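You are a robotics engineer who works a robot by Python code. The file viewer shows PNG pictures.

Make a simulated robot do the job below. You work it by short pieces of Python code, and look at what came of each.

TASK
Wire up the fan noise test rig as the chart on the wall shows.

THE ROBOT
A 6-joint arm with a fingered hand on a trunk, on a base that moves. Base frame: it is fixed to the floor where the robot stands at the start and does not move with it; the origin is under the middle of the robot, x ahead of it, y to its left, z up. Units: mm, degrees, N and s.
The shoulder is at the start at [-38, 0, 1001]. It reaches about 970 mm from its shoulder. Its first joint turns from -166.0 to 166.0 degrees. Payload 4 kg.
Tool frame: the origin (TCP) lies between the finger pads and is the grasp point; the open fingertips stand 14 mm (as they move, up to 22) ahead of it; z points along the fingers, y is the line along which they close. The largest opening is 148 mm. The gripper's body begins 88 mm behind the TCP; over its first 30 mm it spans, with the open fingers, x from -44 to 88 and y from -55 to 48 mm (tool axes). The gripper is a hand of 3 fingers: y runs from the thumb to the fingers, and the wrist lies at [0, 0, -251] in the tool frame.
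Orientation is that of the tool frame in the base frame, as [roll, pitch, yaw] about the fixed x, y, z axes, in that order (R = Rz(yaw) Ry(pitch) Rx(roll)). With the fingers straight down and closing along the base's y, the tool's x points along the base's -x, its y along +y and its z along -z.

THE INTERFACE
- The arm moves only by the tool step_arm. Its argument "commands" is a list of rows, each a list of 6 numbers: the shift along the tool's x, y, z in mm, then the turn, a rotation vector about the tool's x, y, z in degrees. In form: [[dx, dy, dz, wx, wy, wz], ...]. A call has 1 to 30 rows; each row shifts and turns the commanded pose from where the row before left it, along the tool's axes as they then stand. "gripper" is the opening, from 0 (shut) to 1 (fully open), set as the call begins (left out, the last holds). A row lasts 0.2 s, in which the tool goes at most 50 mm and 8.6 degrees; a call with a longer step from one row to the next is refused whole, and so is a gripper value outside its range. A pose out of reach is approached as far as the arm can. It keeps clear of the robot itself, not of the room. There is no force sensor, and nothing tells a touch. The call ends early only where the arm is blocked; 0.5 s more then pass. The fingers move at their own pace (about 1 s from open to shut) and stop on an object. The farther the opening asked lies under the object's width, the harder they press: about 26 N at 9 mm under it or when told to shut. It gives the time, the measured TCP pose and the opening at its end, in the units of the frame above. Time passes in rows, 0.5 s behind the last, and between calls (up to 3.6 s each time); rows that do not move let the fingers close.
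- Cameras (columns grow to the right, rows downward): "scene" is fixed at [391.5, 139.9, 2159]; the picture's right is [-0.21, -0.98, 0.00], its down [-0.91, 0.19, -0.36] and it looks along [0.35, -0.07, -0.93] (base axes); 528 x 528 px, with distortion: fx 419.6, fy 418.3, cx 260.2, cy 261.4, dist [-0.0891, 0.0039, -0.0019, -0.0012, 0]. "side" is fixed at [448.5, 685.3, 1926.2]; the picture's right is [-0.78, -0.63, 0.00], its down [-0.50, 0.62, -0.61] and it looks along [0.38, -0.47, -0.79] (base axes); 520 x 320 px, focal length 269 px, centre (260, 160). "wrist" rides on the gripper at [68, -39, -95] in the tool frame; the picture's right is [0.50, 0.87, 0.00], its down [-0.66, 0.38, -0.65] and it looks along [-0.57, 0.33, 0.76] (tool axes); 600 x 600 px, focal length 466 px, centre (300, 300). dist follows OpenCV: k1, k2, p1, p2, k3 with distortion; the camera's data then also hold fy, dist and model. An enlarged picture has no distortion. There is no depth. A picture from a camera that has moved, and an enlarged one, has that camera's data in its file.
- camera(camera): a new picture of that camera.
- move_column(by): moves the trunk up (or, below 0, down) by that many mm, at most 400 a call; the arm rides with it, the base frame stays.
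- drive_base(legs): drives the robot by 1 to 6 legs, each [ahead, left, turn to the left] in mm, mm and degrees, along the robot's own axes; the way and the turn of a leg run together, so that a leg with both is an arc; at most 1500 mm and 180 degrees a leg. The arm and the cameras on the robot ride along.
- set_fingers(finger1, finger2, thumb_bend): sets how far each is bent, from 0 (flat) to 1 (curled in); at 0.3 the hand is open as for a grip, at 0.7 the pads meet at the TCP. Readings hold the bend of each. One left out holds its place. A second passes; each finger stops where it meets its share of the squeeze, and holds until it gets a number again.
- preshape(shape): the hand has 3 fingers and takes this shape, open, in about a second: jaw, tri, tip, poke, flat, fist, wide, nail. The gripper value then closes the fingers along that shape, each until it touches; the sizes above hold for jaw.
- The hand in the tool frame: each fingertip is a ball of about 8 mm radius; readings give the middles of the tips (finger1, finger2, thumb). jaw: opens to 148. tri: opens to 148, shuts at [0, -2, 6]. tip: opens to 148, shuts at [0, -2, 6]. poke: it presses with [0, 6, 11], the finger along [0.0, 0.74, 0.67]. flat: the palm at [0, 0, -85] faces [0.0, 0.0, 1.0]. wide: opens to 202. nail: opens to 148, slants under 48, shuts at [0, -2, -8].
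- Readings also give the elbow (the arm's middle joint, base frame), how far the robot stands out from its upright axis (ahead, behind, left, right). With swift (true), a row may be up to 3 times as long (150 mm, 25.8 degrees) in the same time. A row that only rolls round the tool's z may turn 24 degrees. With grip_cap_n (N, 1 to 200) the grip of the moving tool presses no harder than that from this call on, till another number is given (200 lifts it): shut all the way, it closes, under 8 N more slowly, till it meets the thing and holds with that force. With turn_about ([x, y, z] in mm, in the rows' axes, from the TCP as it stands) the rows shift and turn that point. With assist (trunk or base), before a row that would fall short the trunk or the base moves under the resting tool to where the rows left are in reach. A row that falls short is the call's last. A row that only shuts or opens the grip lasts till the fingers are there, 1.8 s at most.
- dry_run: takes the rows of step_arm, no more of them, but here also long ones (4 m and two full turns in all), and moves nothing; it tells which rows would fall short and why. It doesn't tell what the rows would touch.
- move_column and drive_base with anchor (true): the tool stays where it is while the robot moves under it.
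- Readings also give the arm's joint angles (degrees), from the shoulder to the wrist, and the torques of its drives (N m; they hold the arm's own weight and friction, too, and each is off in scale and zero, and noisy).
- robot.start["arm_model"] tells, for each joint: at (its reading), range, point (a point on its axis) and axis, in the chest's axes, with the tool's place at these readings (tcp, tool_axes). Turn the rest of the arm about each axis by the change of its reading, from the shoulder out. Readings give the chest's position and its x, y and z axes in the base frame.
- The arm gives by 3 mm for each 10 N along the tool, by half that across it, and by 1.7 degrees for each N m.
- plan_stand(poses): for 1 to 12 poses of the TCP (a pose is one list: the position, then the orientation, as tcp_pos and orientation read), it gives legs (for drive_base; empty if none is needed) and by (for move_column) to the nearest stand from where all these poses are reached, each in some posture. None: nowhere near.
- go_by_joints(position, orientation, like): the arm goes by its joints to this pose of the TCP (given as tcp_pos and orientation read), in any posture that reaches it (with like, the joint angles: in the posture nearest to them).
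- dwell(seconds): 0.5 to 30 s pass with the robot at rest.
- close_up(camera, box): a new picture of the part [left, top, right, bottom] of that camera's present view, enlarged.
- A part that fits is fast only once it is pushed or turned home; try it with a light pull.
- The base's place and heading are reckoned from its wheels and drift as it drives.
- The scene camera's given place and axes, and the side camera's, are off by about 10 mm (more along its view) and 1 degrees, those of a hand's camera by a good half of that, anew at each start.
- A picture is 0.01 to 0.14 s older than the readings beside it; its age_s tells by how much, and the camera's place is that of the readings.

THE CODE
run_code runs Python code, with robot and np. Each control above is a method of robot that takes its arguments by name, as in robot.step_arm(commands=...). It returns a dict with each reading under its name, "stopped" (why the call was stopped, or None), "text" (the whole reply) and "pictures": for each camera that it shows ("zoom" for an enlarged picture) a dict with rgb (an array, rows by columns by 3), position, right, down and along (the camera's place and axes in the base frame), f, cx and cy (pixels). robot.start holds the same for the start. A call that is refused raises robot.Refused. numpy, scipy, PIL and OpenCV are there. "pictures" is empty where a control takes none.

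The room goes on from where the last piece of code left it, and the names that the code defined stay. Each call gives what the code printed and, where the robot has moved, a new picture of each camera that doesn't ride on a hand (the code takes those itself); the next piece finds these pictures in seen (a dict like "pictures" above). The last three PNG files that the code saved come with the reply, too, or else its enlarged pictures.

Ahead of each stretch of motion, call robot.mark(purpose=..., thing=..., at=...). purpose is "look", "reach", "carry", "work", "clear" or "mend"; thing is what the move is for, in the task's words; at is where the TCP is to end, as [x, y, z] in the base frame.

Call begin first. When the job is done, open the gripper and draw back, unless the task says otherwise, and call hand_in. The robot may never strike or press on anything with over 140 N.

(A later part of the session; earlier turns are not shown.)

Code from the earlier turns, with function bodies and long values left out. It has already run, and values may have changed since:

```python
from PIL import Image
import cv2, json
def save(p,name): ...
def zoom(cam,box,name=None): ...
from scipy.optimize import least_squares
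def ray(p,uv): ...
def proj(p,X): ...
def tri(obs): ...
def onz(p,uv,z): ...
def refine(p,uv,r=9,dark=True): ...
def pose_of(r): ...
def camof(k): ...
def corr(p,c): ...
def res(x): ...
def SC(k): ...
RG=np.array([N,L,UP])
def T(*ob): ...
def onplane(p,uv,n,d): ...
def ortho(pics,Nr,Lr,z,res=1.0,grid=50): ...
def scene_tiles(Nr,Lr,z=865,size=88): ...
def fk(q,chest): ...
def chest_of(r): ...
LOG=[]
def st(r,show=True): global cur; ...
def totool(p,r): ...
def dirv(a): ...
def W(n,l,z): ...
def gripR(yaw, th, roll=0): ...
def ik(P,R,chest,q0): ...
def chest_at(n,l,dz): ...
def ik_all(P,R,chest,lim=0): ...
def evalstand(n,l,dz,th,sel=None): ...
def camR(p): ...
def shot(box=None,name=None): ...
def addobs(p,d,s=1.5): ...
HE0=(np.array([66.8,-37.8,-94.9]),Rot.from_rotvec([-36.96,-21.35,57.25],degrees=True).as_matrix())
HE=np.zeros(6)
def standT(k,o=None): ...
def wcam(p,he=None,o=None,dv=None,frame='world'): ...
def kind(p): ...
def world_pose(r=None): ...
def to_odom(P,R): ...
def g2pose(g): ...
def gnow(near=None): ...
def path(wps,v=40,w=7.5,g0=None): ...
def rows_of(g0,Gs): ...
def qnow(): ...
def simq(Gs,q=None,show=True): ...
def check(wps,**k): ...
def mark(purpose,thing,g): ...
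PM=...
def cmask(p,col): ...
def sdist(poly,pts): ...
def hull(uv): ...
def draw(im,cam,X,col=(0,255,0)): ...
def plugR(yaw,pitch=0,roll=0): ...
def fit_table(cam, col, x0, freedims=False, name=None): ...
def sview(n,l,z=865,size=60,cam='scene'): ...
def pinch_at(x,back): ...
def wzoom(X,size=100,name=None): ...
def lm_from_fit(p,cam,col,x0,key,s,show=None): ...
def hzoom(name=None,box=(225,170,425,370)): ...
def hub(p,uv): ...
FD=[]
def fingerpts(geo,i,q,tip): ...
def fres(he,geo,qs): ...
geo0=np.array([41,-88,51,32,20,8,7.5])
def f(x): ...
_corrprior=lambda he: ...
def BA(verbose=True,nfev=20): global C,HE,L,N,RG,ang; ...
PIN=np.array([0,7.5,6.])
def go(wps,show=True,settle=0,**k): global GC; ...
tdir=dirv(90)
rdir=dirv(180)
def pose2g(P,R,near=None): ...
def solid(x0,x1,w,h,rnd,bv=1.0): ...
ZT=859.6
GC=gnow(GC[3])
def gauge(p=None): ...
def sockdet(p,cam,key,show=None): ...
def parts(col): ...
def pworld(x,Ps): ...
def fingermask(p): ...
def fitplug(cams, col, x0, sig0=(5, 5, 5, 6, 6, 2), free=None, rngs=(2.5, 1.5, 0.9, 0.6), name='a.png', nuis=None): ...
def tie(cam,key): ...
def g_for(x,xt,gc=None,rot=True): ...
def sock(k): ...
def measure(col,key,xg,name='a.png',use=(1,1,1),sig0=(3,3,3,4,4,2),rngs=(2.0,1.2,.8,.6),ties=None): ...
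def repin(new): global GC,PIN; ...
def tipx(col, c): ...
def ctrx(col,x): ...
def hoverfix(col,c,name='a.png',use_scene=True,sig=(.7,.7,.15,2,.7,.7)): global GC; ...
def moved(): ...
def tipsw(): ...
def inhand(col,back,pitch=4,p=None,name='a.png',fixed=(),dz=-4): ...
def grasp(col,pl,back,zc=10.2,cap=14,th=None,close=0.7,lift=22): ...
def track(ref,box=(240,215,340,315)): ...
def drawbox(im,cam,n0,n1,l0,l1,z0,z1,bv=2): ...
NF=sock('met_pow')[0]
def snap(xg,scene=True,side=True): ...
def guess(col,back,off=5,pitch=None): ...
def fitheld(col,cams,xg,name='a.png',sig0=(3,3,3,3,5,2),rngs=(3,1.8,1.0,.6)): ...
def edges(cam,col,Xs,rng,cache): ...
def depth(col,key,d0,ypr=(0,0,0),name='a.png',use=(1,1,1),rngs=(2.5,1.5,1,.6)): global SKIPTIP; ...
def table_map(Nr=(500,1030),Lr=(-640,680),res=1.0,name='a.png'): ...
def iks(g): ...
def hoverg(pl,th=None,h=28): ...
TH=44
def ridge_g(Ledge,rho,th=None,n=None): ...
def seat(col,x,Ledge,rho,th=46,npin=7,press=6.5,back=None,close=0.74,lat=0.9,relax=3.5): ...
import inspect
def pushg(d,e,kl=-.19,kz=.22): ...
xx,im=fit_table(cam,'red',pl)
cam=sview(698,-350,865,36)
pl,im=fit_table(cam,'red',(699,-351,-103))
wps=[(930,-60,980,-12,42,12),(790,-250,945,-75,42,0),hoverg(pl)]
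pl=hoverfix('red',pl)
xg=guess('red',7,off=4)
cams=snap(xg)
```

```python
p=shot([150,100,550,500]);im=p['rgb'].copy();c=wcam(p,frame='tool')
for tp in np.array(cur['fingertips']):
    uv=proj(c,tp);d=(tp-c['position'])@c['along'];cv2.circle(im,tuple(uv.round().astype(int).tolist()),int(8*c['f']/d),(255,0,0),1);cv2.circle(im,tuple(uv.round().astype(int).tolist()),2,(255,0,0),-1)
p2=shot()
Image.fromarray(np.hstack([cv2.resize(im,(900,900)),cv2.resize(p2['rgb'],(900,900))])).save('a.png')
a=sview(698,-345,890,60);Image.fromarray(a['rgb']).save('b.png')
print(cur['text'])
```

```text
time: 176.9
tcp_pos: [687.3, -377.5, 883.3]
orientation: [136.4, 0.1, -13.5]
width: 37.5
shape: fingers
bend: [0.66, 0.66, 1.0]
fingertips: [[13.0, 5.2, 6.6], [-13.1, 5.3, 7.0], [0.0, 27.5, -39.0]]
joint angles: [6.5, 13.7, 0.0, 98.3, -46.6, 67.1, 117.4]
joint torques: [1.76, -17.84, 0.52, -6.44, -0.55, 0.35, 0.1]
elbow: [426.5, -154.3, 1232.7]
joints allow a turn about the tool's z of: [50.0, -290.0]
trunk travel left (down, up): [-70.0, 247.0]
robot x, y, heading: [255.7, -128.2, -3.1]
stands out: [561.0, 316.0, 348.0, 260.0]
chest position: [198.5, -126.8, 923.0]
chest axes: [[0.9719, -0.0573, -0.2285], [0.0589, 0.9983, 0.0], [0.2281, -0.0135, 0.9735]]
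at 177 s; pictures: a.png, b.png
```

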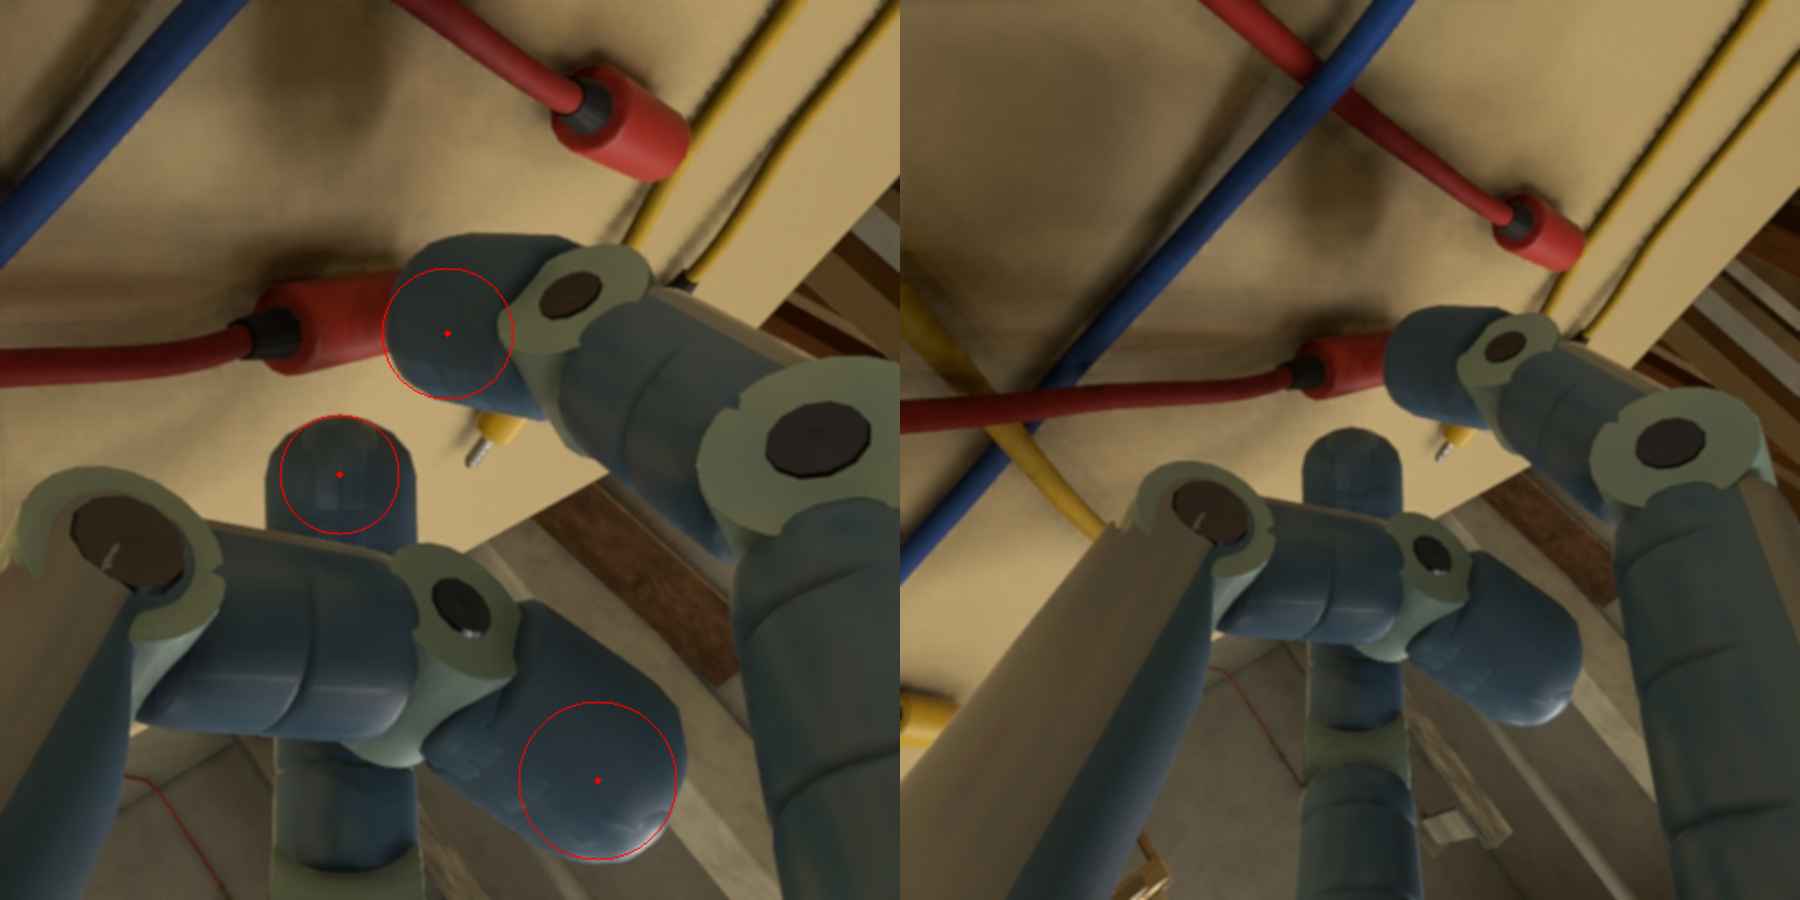

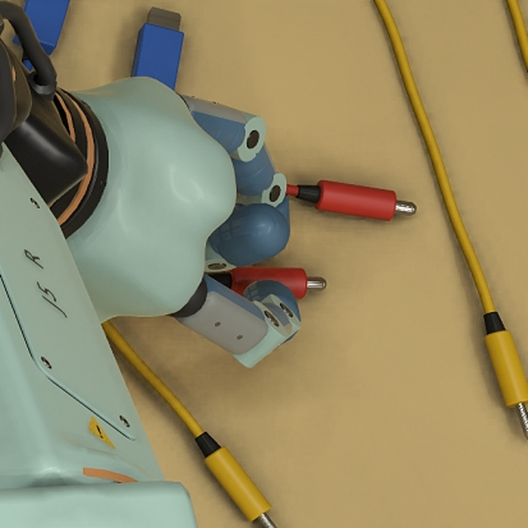

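```python
r=st(robot.set_fingers(finger1=0.635,finger2=0.635),False)
cams=[sview(pl[0],pl[1],866,40),wcam(wzoom(W(pl[0],pl[1],866),170))]
xx,sdv,nn=fitplug(cams,'red',tipx('red',pl),sig0=(1.5,1.5,.15,3,1.5,.7),nuis=[0,1.],name='b.png');pl=ctrx('red',xx);print(pl,xx[4],RG@nn[-1],gnow(GC[3])+np.r_[RG@nn[-1],0,0,0]-GC)
mark('mend','second red cable plug',(*pinch_at(pl,7),ZT+9,pl[2],38,0))
grasp('red',pl,6,zc=9.2,cap=14,th=38);print(tipsw().mean(0)[2]-ZT)
go([GC+[0,0,18,0,0,0]],cmd=True,v=8)
p=hzoom('a.png')
```

```text
[ 698.13 -352.83 -100.23] -2.591126717783837 [0.61 0.99 0.79] [ 1.12 -0.46  0.62 -0.18 -0.4  -0.1 ]
t 179.0 g [ 699.46 -350.81  868.59 -100.53   38.      0.  ] err [ 0.27 -3.88 -0.21 -0.3   0.    0.  ] q [  9.   13.5  98.5 -41.2  63.1 113.3] tips [[17.4, 10.8, 5.7], [-17.2, 9.7, 6.7]]
closed [0.66, 0.66, 1.0] [[11.9, 7.6, 8.8], [-12.0, 7.1, 6.9]] [ 0.38 -1.98  3.81 -0.2   0.1   0.1 ]
11.45768899472273
t 181.3 g [ 700.14 -349.68  888.14 -100.33   37.7     0.1 ] err [ 0.94 -2.75  1.34 -0.1  -0.3   0.1 ] q [  9.2  12.1  97.3 -40.   64.8 111.1] tips [[11.2, 2.5, 9.3], [-10.9, 1.8, 8.5]]
at 181 s; pictures: scene, side, b.png, a.png
```

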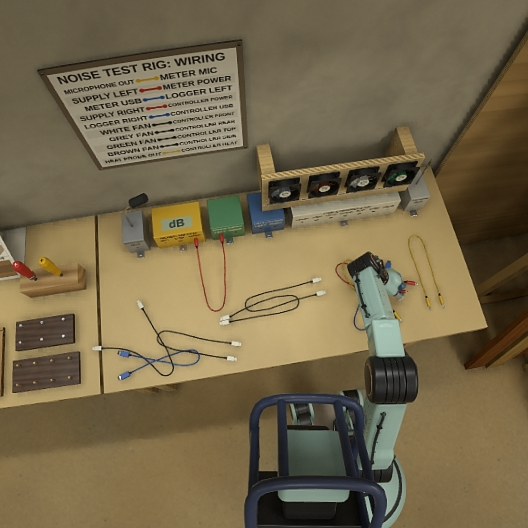

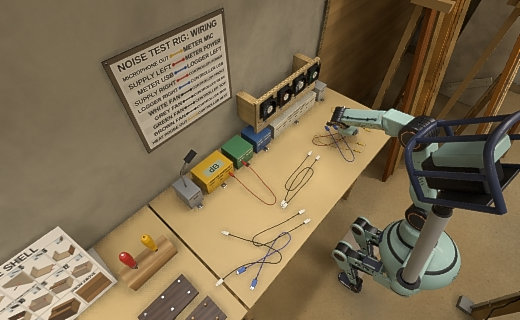

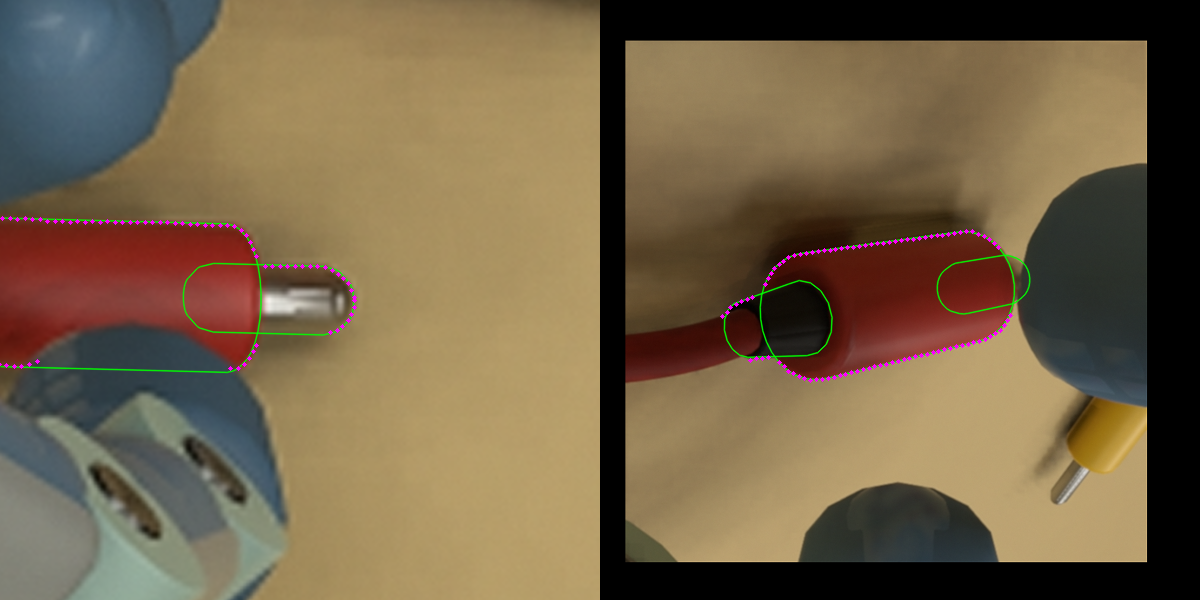

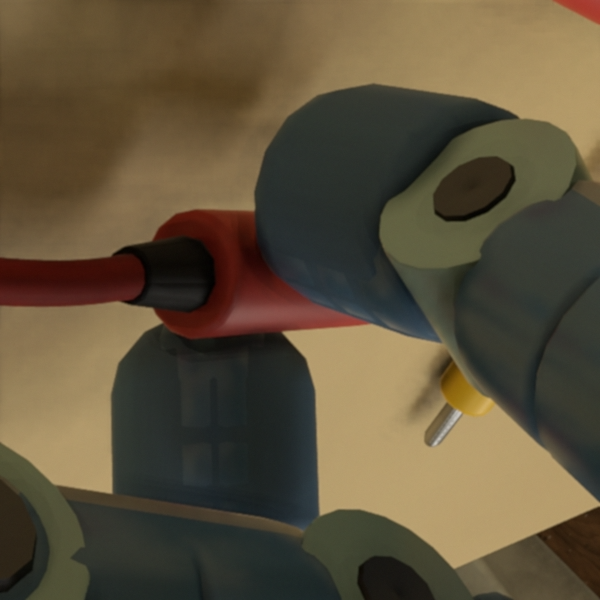

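```python
xg=guess('red',6,off=4,pitch=5);cams=snap(xg,side=False);x=fitheld('red',cams,xg)
```

```text
tip [ 693.58 -373.23  877.19] ypr [-103.36   -1.52    0.4 ] sd [0.23 0.36 0.84] shift [-0.62  2.13 -0.38] 
 fingers in plug frame (from rear, left, up) [ 8.09 10.96  4.07] [  8.21 -11.16   4.4 ]
at 181 s; pictures: a.png
```

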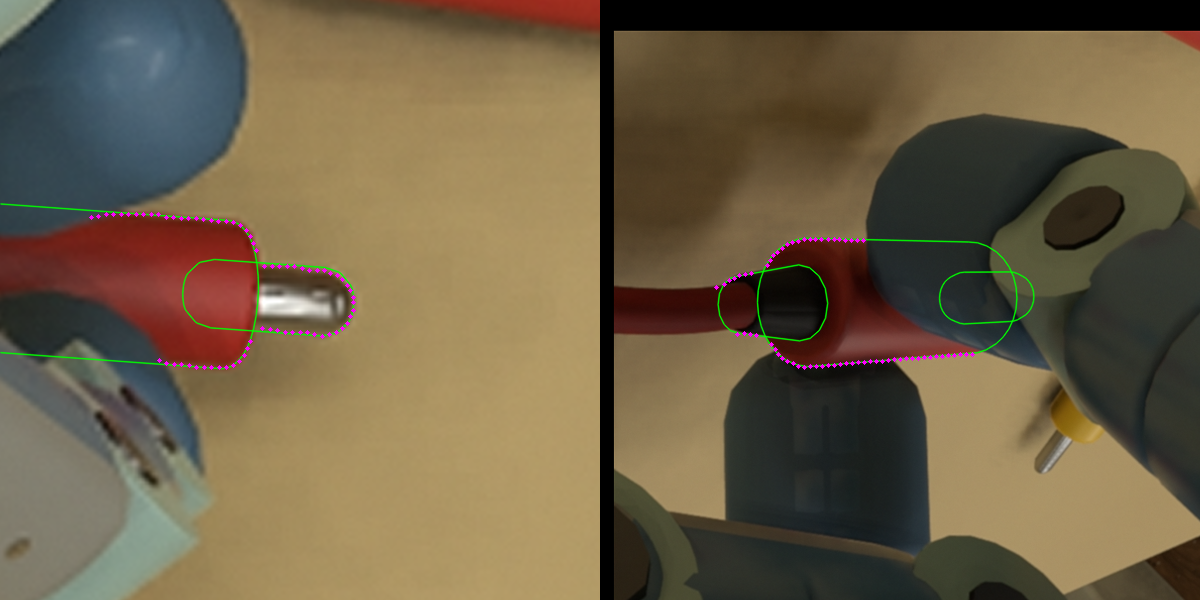

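```python
LE=113.8;gr=ridge_g(LE,20,th=43,n=NF+4);gr[3]=3
wps=[(735,-280,912,-88,38,0),(845,-60,930,-45,38,5),(935,85,968,-8,40,15),gr]
mark('carry','second red cable plug',gr)
go(wps,cmd=True,v=32,w=6,settle=1)
xg=guess('red',6,off=4.5,pitch=2.5);xg[3]-=3;cams=snap(xg);x=fitheld('red',cams,xg)
```

```text
t 186.1 g [989.06 104.51 974.79   2.77  42.4   20.2 ] err [ 0.64 -5.29  3.19 -0.23  0.4   0.2 ] q [-16.2  25.   65.5   6.3  31.4  15. ] tips [[7.7, 2.2, 7.9], [-5.8, 1.1, 7.6]]
tip [1015.86  112.03  967.74] ypr [ 0.14  3.61 20.22] sd [1.49 0.19 2.68] shift [0. 0. 0.] 
 fingers in plug frame (from rear, left, up) [7.61 3.66 6.01] [ 6.85 -9.86  5.55]
at 186 s; pictures: scene, side, a.png
```

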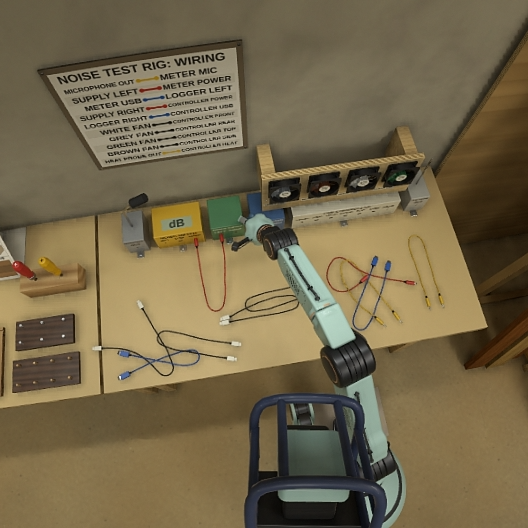

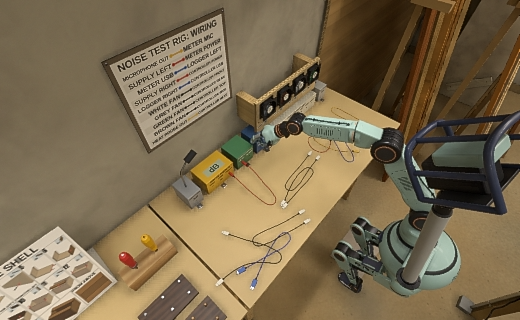

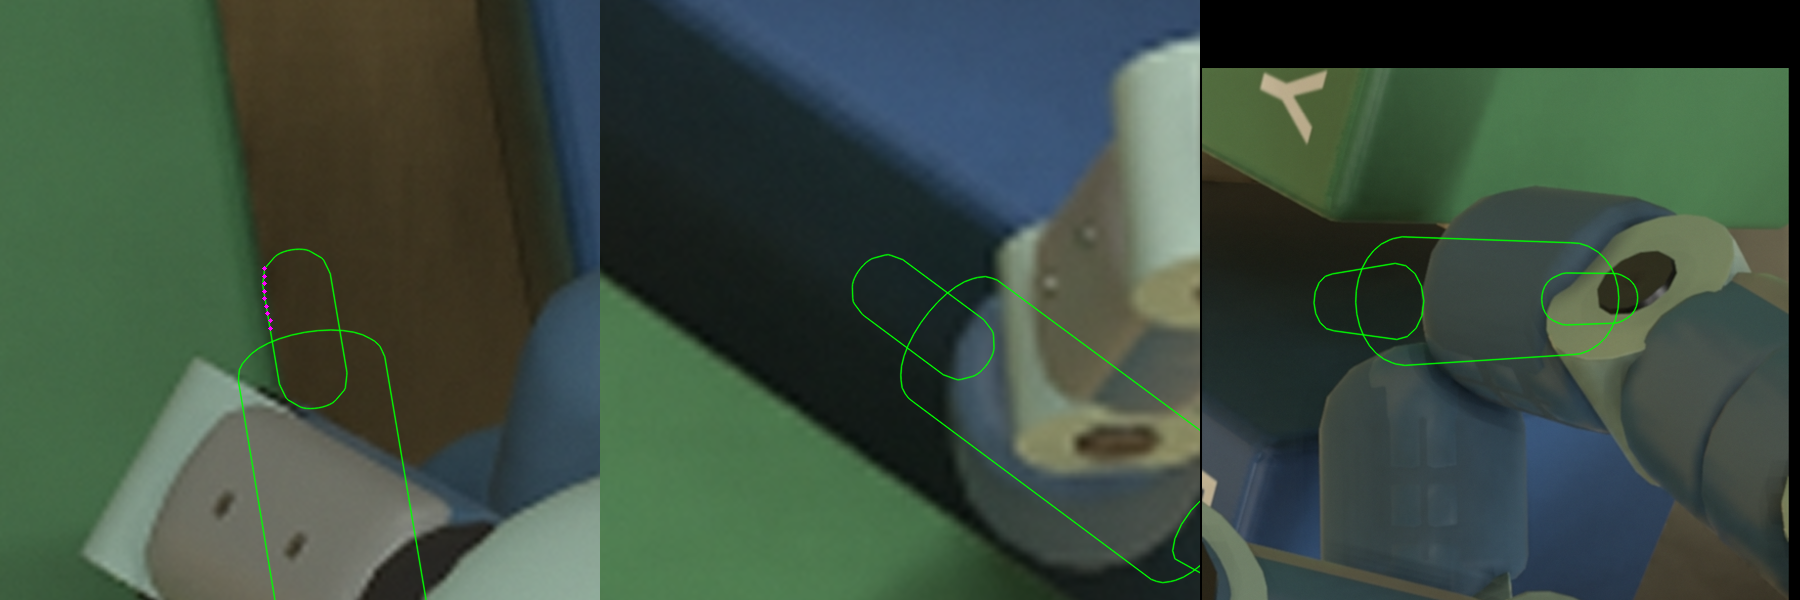

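```python
t=table_map((560,1000),(-520,0),0.5,'a.png')
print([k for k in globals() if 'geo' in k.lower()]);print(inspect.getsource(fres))
try: print(geo)
except Exception as e: print(e)
print(tdir,rdir,PIN,HE,HE0)
```

```text
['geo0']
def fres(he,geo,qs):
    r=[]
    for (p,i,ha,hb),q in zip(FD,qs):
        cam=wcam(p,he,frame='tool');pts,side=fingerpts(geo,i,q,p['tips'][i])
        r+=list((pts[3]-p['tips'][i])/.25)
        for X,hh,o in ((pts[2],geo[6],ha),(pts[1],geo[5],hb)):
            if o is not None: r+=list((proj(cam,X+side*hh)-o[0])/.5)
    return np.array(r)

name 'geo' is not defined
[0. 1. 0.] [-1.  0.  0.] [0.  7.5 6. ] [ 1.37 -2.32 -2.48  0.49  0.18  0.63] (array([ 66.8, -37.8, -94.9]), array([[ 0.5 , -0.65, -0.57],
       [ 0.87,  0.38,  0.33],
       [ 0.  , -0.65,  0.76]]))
at 186 s; pictures: a.png
```

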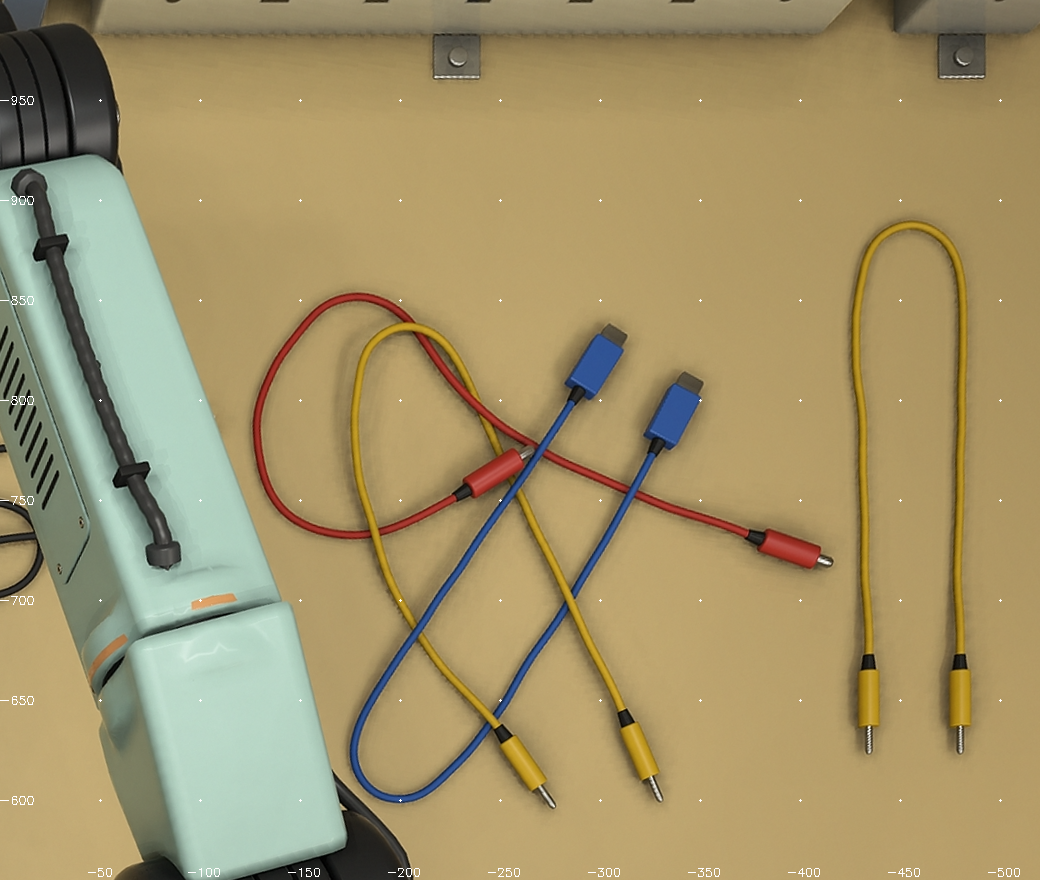

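```python
print(geo0,len(FD))
qs0=[[-.3,.8,0]]*len(FD)
def ff(z): return np.r_[fres(HE,z[:7],z[7:].reshape(-1,3)),(z[:7]-geo0)/10,(z[7:]-z0_[7:])*.05]
best=None
for init in ([-.1,.9,0.],[0,1.5,2.],[-.3,1.,.5]):
    z0_=np.r_[geo0,np.ravel([([0.1,1.4,2.2] if (p['tips'][i][2]<-20) else init) for (p,i,a_,b_) in FD])]
    s=least_squares(ff,z0_,loss='soft_l1')
    if best is None or s.cost<best.cost: best=s
geo=best.x[:7];qs=best.x[7:].reshape(-1,3);print(best.cost,geo)
for (p,i,ha,hb),q in zip(FD,qs):
    pts,side=fingerpts(geo,i,q,p['tips'][i]);print(i,np.degrees(q).round(),np.array(pts).round(1).tolist(),ha is not None,hb is not None)
a=sview(980,80,1000,70);b=sview(980,80,1000,60,'side')
Image.fromarray(np.hstack([cv2.resize(a['rgb'],(700,700)),cv2.resize(b['rgb'],(1137,700))])).save('a.png')
```

```text
[ 41.  -88.   51.   32.   20.    8.    7.5] 9
26.269410406539563 [ 37.86 -91.99  53.09  33.01  22.3    9.23   8.71]
2 [-19.  34.  25.] [[0.0, -37.9, -92.0], [-0.2, -55.0, -41.7], [-0.3, -36.6, -14.3], [-0.4, -27.2, 5.9]] True False
2 [-18.  31.  58.] [[0.0, -37.9, -92.0], [-0.1, -54.1, -41.4], [-0.1, -37.3, -13.0], [-0.1, -18.4, -1.3]] True True
0 [  8.  79. 121.] [[32.8, 18.9, -92.0], [26.5, 14.2, -39.5], [-1.5, -2.1, -33.1], [-18.1, -11.4, -44.7]] True True
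2 [-24.  26.  54.] [[0.0, -37.9, -92.0], [0.2, -59.7, -43.6], [0.3, -45.0, -14.0], [0.4, -26.9, -1.0]] True False
0 [-17.  21.  41.] [[32.8, 18.9, -92.0], [46.4, 26.6, -41.3], [36.2, 20.6, -10.4], [23.5, 13.2, 6.4]] True False
2 [ 14.  78. 103.] [[0.0, -37.9, -92.0], [-0.6, -25.3, -40.4], [-0.7, 6.9, -33.4], [-0.6, 28.7, -38.3]] True True
0 [-13.  23.  47.] [[32.8, 18.9, -92.0], [43.0, 24.7, -40.2], [31.8, 18.1, -9.8], [17.8, 10.0, 5.5]] True True
0 [-3. 26. 46.] [[32.8, 18.9, -92.0], [34.7, 21.8, -39.0], [21.9, 15.3, -9.3], [7.9, 7.7, 6.3]] True True
2 [ 13.  78. 110.] [[0.0, -37.9, -92.0], [0.3, -25.7, -40.3], [0.3, 6.6, -33.5], [0.3, 27.6, -41.0]] True True
at 186 s; pictures: a.png
```

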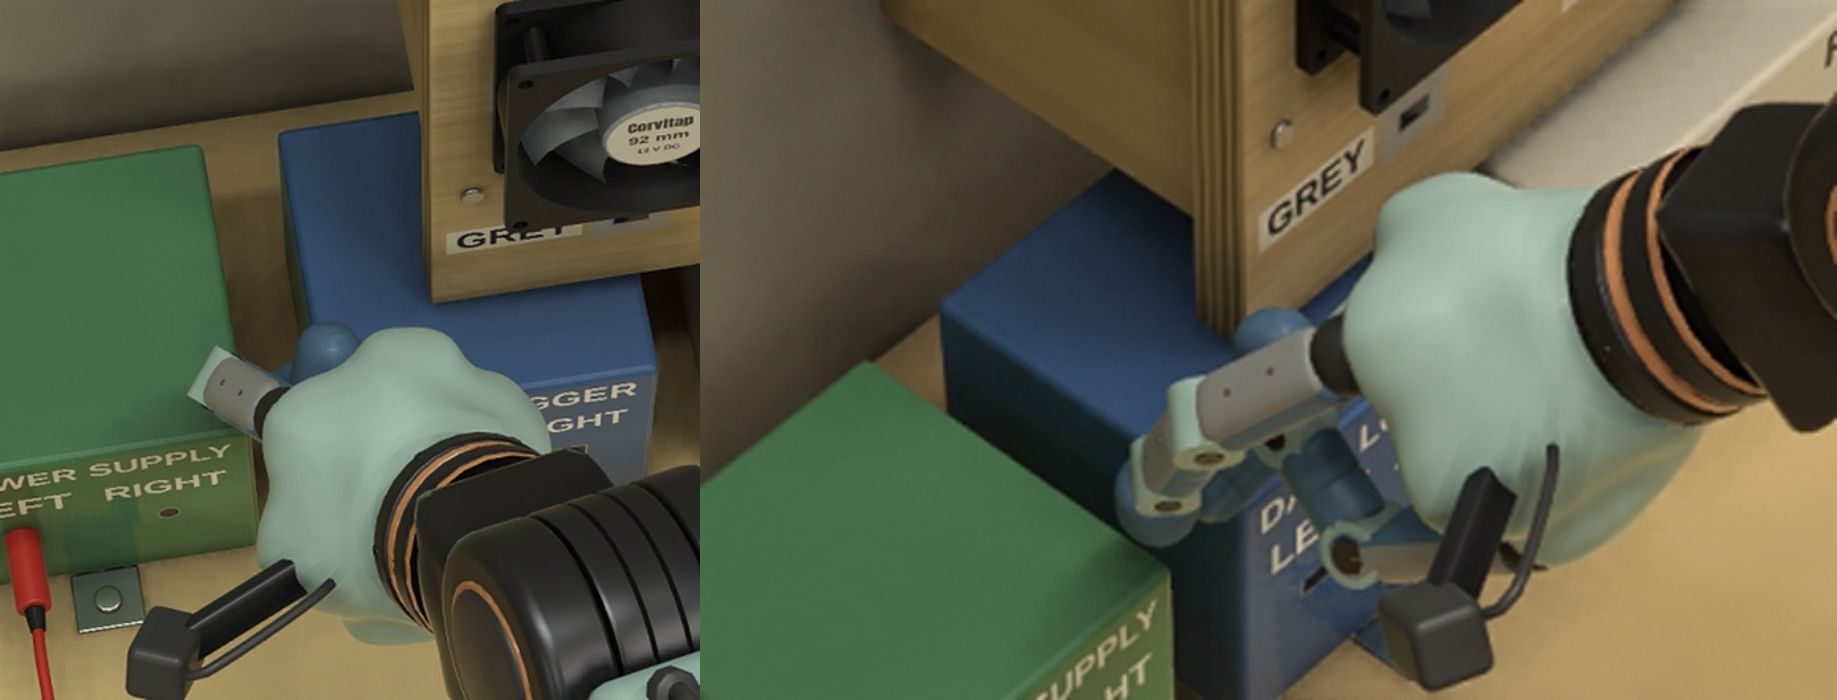

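```python
for r in LOG:
    if r['time']<57 and not (20<r['time']<41.5):
        P,R=pose_of(r);print(r['time'],r.get('shape'),r['bend'],np.array(r['fingertips']).round(1).tolist(),P.round(),r['orientation'])
print([(p['t'],i) for p,i,a_,b_ in FD])
print(robot.start['text'][:3000])
```

```text
1.3 fingers [0.64, 0.56, 0.6] [[15.3, 10.0, 7.1], [-27.1, 15.2, 8.6], [-0.2, -32.7, 9.0]] [ 398.  133. 1180.] [180.0, 0.0, 180.0]
1.8 fingers [0.79, 0.6, 0.6] [[-6.0, -3.0, -5.9], [-22.7, 12.5, 6.1], [-0.4, -27.2, 5.9]] [ 398.  133. 1180.] [180.0, 0.0, 180.0]
3.1 fingers [0.96, 0.6, 0.39] [[-19.0, -11.5, -36.5], [-22.7, 12.5, 6.1], [1.0, -21.7, 2.1]] [ 398.  133. 1180.] [180.0, 0.0, 180.0]
5.4 fingers [1.0, 0.6, 0.61] [[-17.9, -11.3, -44.6], [-22.7, 12.5, 6.1], [-0.1, -18.4, -1.3]] [ 658.  -20. 1178.] [-180.0, 0.0, 176.5]
6.2 fingers [1.0, 0.6, 0.61] [[-17.9, -11.3, -44.6], [-22.7, 12.5, 6.1], [-0.1, -18.4, -1.3]] [ 658.  -20. 1178.] [-180.0, 0.0, 176.5]
7.8 fingers [1.0, 0.6, 0.61] [[-17.9, -11.3, -44.6], [-22.7, 12.5, 6.1], [-0.1, -18.4, -1.3]] [ 658.  -21. 1100.] [-180.0, 0.1, 176.5]
8.8 fingers [1.0, 0.6, 0.57] [[-17.9, -11.3, -44.6], [-22.7, 12.5, 6.1], [0.4, -27.1, -1.1]] [ 658.  -20. 1100.] [-180.0, 0.0, 176.5]
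10.0 fingers [0.73, 0.6, 0.56] [[8.1, 4.3, -6.0], [-22.7, 12.5, 6.1], [0.4, -27.1, -1.1]] [ 658.  -20. 1100.] [-180.0, 0.0, 176.5]
11.3 fingers [0.6, 0.6, 1.0] [[23.3, 13.1, 7.1], [-22.7, 12.5, 6.1], [-0.2, 26.6, -33.7]] [ 658.  -20. 1100.] [-180.0, 0.0, 176.5]
13.4 fingers [0.6, 0.6, 1.0] [[23.3, 13.1, 7.1], [-22.7, 12.5, 6.1], [-0.6, 28.8, -38.3]] [ 617. -138.  934.] [-135.0, -0.1, 170.1]
14.4 fingers [0.63, 0.63, 1.0] [[17.8, 10.0, 5.5], [-18.4, 10.7, 6.2], [-0.6, 28.8, -38.3]] [ 617. -138.  934.] [-135.1, -0.2, 170.0]
15.3 fingers [0.63, 0.63, 1.0] [[17.8, 10.0, 5.5], [-18.4, 10.7, 6.2], [-0.6, 28.8, -38.3]] [ 617. -157.  884.] [-134.9, 0.3, 170.0]
16.2 fingers [0.64, 0.64, 1.0] [[17.1, 8.4, 5.0], [-17.9, 9.0, 4.8], [-0.6, 28.8, -38.3]] [ 620. -157.  879.] [-135.0, -0.1, 170.1]
17.5 fingers [0.65, 0.69, 1.0] [[14.6, 5.6, 8.0], [-8.7, 5.4, 7.0], [0.1, 27.6, -40.2]] [ 620. -157.  879.] [-135.0, -0.1, 170.1]
18.5 fingers [0.68, 0.71, 1.0] [[8.0, 7.8, 6.1], [-6.3, 1.8, 5.7], [0.3, 28.2, -41.1]] [ 628. -149.  927.] [-135.1, -0.1, 170.0]
19.7 fingers [0.63, 0.63, 1.0] [[17.6, 9.8, 6.1], [-17.8, 10.4, 5.5], [-0.8, 27.6, -40.7]] [ 628. -149.  927.] [-134.9, -0.1, 170.2]
44.3 fingers [0.67, 0.66, 1.0] [[11.7, 2.8, 9.7], [-10.7, 2.7, 9.1], [0.5, 28.1, -39.5]] [895. 229. 946.] [134.9, -0.1, 86.9]
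46.0 fingers [0.67, 0.66, 1.0] [[11.7, 2.8, 9.7], [-10.7, 2.7, 9.1], [0.5, 28.1, -39.5]] [959. 226. 910.] [140.9, 0.0, 85.9]
48.0 fingers [0.69, 0.69, 1.0] [[6.9, 3.2, 8.2], [-9.0, 3.1, 8.3], [-0.2, 27.0, -40.2]] [978. 225. 910.] [140.9, 0.0, 85.9]
49.1 fingers [0.69, 0.69, 1.0] [[6.9, 3.2, 8.2], [-9.0, 3.1, 8.3], [0.4, 27.2, -42.3]] [898. 219. 967.] [134.7, 0.1, 96.8]
50.0 nail [0.31, 0.31, 0.34] [[69.2, 40.1, 7.0], [-69.0, 39.6, 7.5], [0.3, -75.6, 7.6]] [898. 219. 966.] [134.8, 0.1, 96.8]
52.9 nail [0.7, 0.7, 0.57] [[15.9, 9.0, -7.6], [-15.9, 8.8, -8.8], [0.3, -20.3, -8.9]] [898. 219. 967.] [134.8, 0.1, 96.8]
53.4 nail [0.69, 0.69, 0.56] [[18.1, 9.6, -8.5], [-17.6, 9.4, -8.0], [0.7, -21.4, -7.9]] [898. 219. 967.] [134.8, 0.1, 96.8]
54.6 fingers [0.68, 0.68, 0.92] [[17.8, 10.5, -8.4], [-17.6, 11.2, -7.8], [0.7, 8.8, -21.8]] [898. 219. 967.] [134.8, 0.1, 96.8]
55.1 fingers [0.68, 0.68, 0.96] [[17.8, 10.5, -8.4], [-17.6, 11.2, -7.8], [0.4, 22.3, -36.1]] [898. 219. 967.] [134.8, 0.1, 96.8]
56.8 fingers [0.68, 0.68, 1.0] [[17.8, 10.5, -8.4], [-17.6, 11.2, -7.8], [0.1, 28.5, -39.9]] [952. 199. 878.] [144.8, -0.1, 112.5]
Traceback (most recent call last):
  File "code131", line 4, in <module>
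    print([(p['t'],i) for p,i,a_,b_ in FD])
            ~^^^^^
KeyError: 't'
at 186 s; pictures: none, as the robot has not moved
```

```python
def fitdims(col,items,name='a.png',rngs=(2.5,1.5,.9,.6,.5)):
    m=PM[col];d=np.r_[m['b'],m['t']].astype(float);d0=d.copy();cs=np.array([c for c,_ in items],float);caches=[[{} for c in cams] for _,cams in items]
    nc=[len(cams) for _,cams in items];z=np.r_[d,cs.ravel(),np.zeros(3*sum(nc))]
    def setd(z): m['b']=tuple(z[:3]);m['t']=tuple(z[3:6])
    def each(z):
        setd(z);Ps=parts(col);j=6+cs.size
        for i,(_,cams) in enumerate(items):
            Xs=pworld(tipx(col,z[6+3*i:9+3*i]),Ps)
            for k,c in enumerate(cams):
                q=dict(c);q['position']=c['position']+z[j:j+3]*(0.01 if k==0 else 1.0);j+=3;yield i,k,q,Xs
    for rng in rngs:
        E={(i,k):edges(q,col,Xs,rng,caches[i][k]) for i,k,q,Xs in each(z)}
        def f(z):
            r=[]
            for i,k,q,Xs in each(z):
                for X,e in zip(Xs,E[i,k]):
                    if len(e): u=sdist(hull(proj(q,X)),e)/caches[i][k]['sc']/max(.2,rng/4);r.append(np.sign(u)*np.sqrt(np.log1p(u*u))*.6)
            return np.concatenate(r+[(z[:6]-d0)/2,z[6+cs.size:]])
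        s=least_squares(lambda e:f(z+e-100),np.full(len(z),100.),diff_step=2e-4,max_nfev=12);z=z+s.x-100
    ims=[]
    for i,k,q,Xs in each(z):
        ctr=proj(q,Xs[0].mean(0));zf=200/(26*caches[i][k]['sc']);M=np.array([[zf,0,200-zf*ctr[0]+zf*.5-.5],[0,zf,200-zf*ctr[1]+zf*.5-.5]]);im=cv2.warpAffine(q['rgb'],M,(400,400),flags=cv2.INTER_CUBIC)
        q2=dict(q);q2['f']=q['f']*zf;q2['cx']=200+(q['cx']-ctr[0])*zf;q2['cy']=200+(q['cy']-ctr[1])*zf
        for X in Xs: draw(im,q2,X)
        ims.append(im)
    while len(ims)%4: ims.append(ims[0]*0)
    Image.fromarray(np.vstack([np.hstack(ims[i:i+4]) for i in range(0,len(ims),4)])).save(name)
    print(col,z[:6].round(2),'sd',np.sqrt(np.diag(np.linalg.inv(s.jac.T@s.jac)))[:6].round(2),z[6:6+cs.size].reshape(-1,3).round(1));setd(z);return z
def two(c): return (c,[sview(c[0],c[1],865,36),sview(c[0],c[1],865,30,'side')])
PM['blue']['b']=(27,15,9.5)
z_=fitdims('blue',[two(c) for c in [(818,-298.4,-30),(791.8,-337,-24.5),(644,543,92),(578.5,546,85)]],'a.png')
z_=fitdims('white',[two(c) for c in [(622,198,-105),(579,218,-105),(790,482,22),(673,625,90)]],'b.png')
```

```text
blue [27.51 15.65  8.25  8.08 11.22  4.04] sd [0.11 0.05 0.28 0.11 0.1  0.46] [[ 816.9 -297.1  -32.7]
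 [ 792.2 -336.3  -28.2]
 [ 646.7  545.2   70.2]
 [ 580.3  548.3  107.4]]
white [21.63 13.58  9.24  7.84  9.37  6.21] sd [0.08 0.06 0.26 0.08 0.09 0.33] [[ 623.7  200.1 -106.9]
 [ 580.7  220.5 -106.9]
 [ 794.4  483.4   24.3]
 [ 676.1  626.8   84.6]]
at 186 s; pictures: a.png, b.png
```

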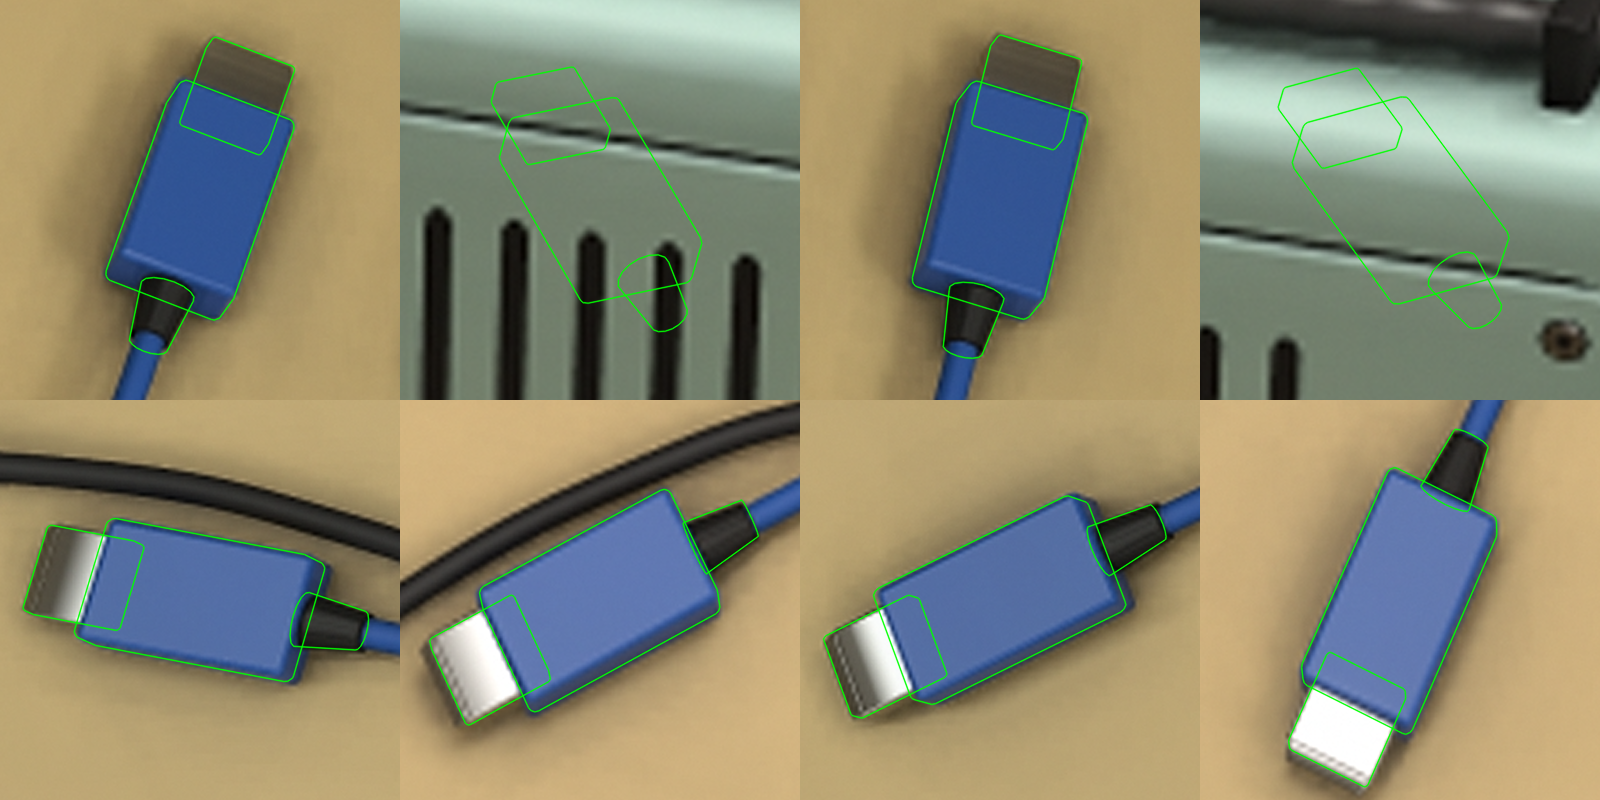

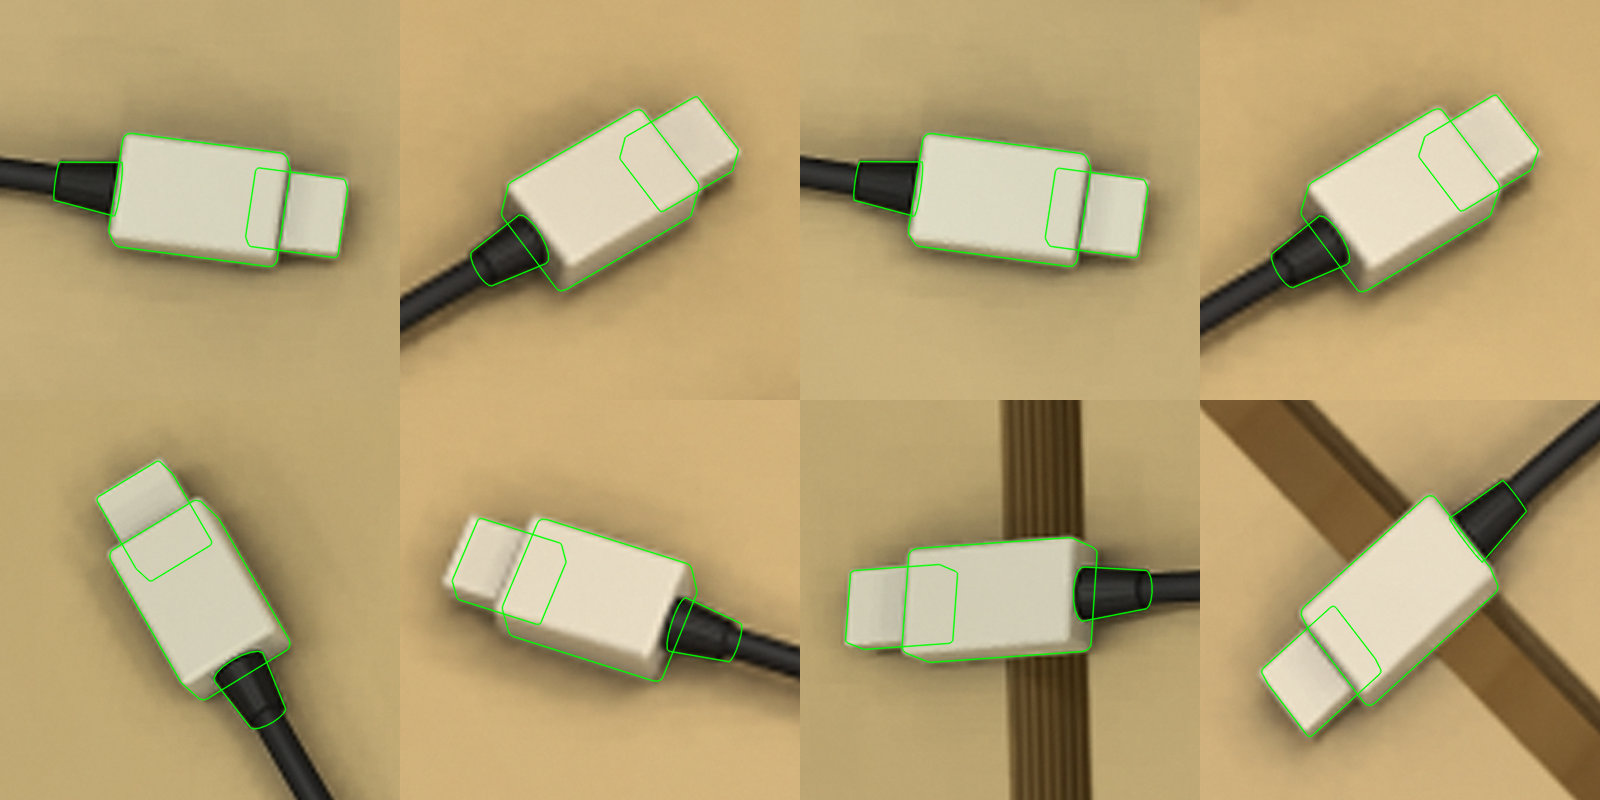

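```python
PM['blue']['b']=(27.6,15.7,8.0);PM['blue']['t']=(8.1,11.3,4.3);PM['white']['b']=(21.7,13.6,9.2);PM['white']['t']=(7.9,9.5,6.0)
pl=np.array([816.9,-297.1,-32.7]);TH=45
wps=[(935,50,985,-5,42,12),(840,-200,945,-25,42,0),hoverg(pl)]
simq(path(wps,g0=GC,v=45)[1])
mark('reach','blue cable plug',hoverg(pl))
r=st(robot.set_fingers(finger1=0.632,finger2=0.632),False)
go(wps,cmd=True,v=45,settle=1,grip_cap_n=200)
pl=hoverfix('blue',pl)
```

```text
n 13 end q [ 11.   3. 116. -67.  15.  84.] min [-18.   1.  70. -67.  15.  21.] max [ 11.  22. 116.  -1.  31.  84.] step [ 4.  6.  7. 12.  5. 12.] err 0.0
t 190.4 g [ 803.91 -291.3   887.98  -32.83   45.1     0.4 ] err [ 0.48 -2.85  0.38 -0.13  0.1   0.4 ] q [ 11.3   3.2 115.5 -67.1  14.1  84.1] tips [[18.3, 9.9, 6.0], [-17.3, 10.0, 6.3]]
plug [ 816.75 -297.13  -31.37] 4.126056157902553 [-1.96 -1.22] shift [ 0.43  0.13 -1.72] true-cmd [ 0.9  -2.72 -1.34 -0.13  0.1   0.4 ]
at 190 s; pictures: scene, side, a.png
```

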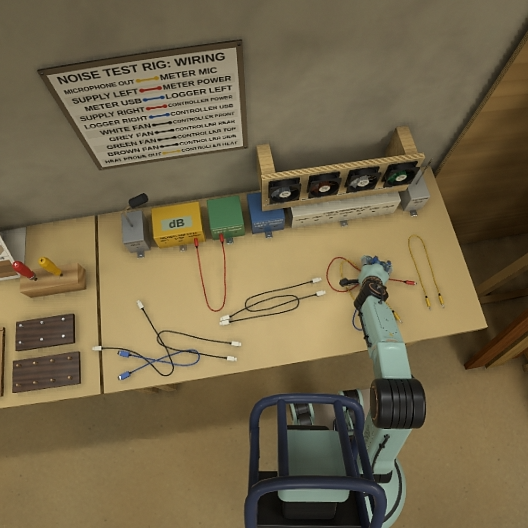

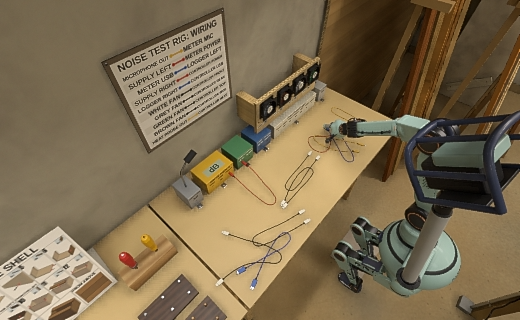

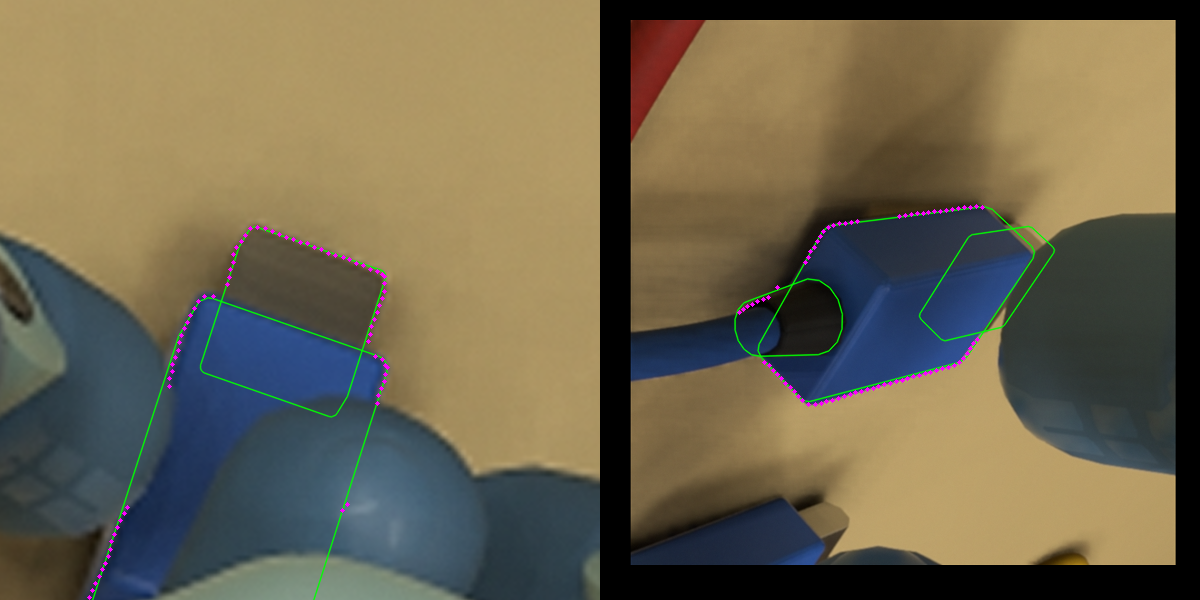

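```python
cw=wcam(wzoom(W(pl[0],pl[1],866),170));cs_=sview(pl[0],pl[1],866,40)
for h in (8,9,10):
    PM['blue']['b']=(27.6,15.7,h)
    xx,sdv,nn=fitplug([cs_,cw],'blue',tipx('blue',pl),sig0=(.7,.7,.15,2,2,1),nuis=[0,1.],name='abc'[h-8]+'.png');print(h,ctrx('blue',xx),xx[2]-ZT,xx[4:],RG@nn[-1])
```

```text
8 [ 816.79 -296.98  -31.97] 4.059386934133158 [-4.53 -1.66] [ 0.65  0.85 -0.25]
9 [ 816.61 -296.86  -31.87] 4.528325574120117 [-3.35  0.18] [-0.29  1.95  0.05]
10 [ 816.42 -296.75  -31.53] 4.997395469991147 [-3.32 -0.27] [-0.16  1.25  0.66]
at 190 s; pictures: a.png, b.png, c.png
```

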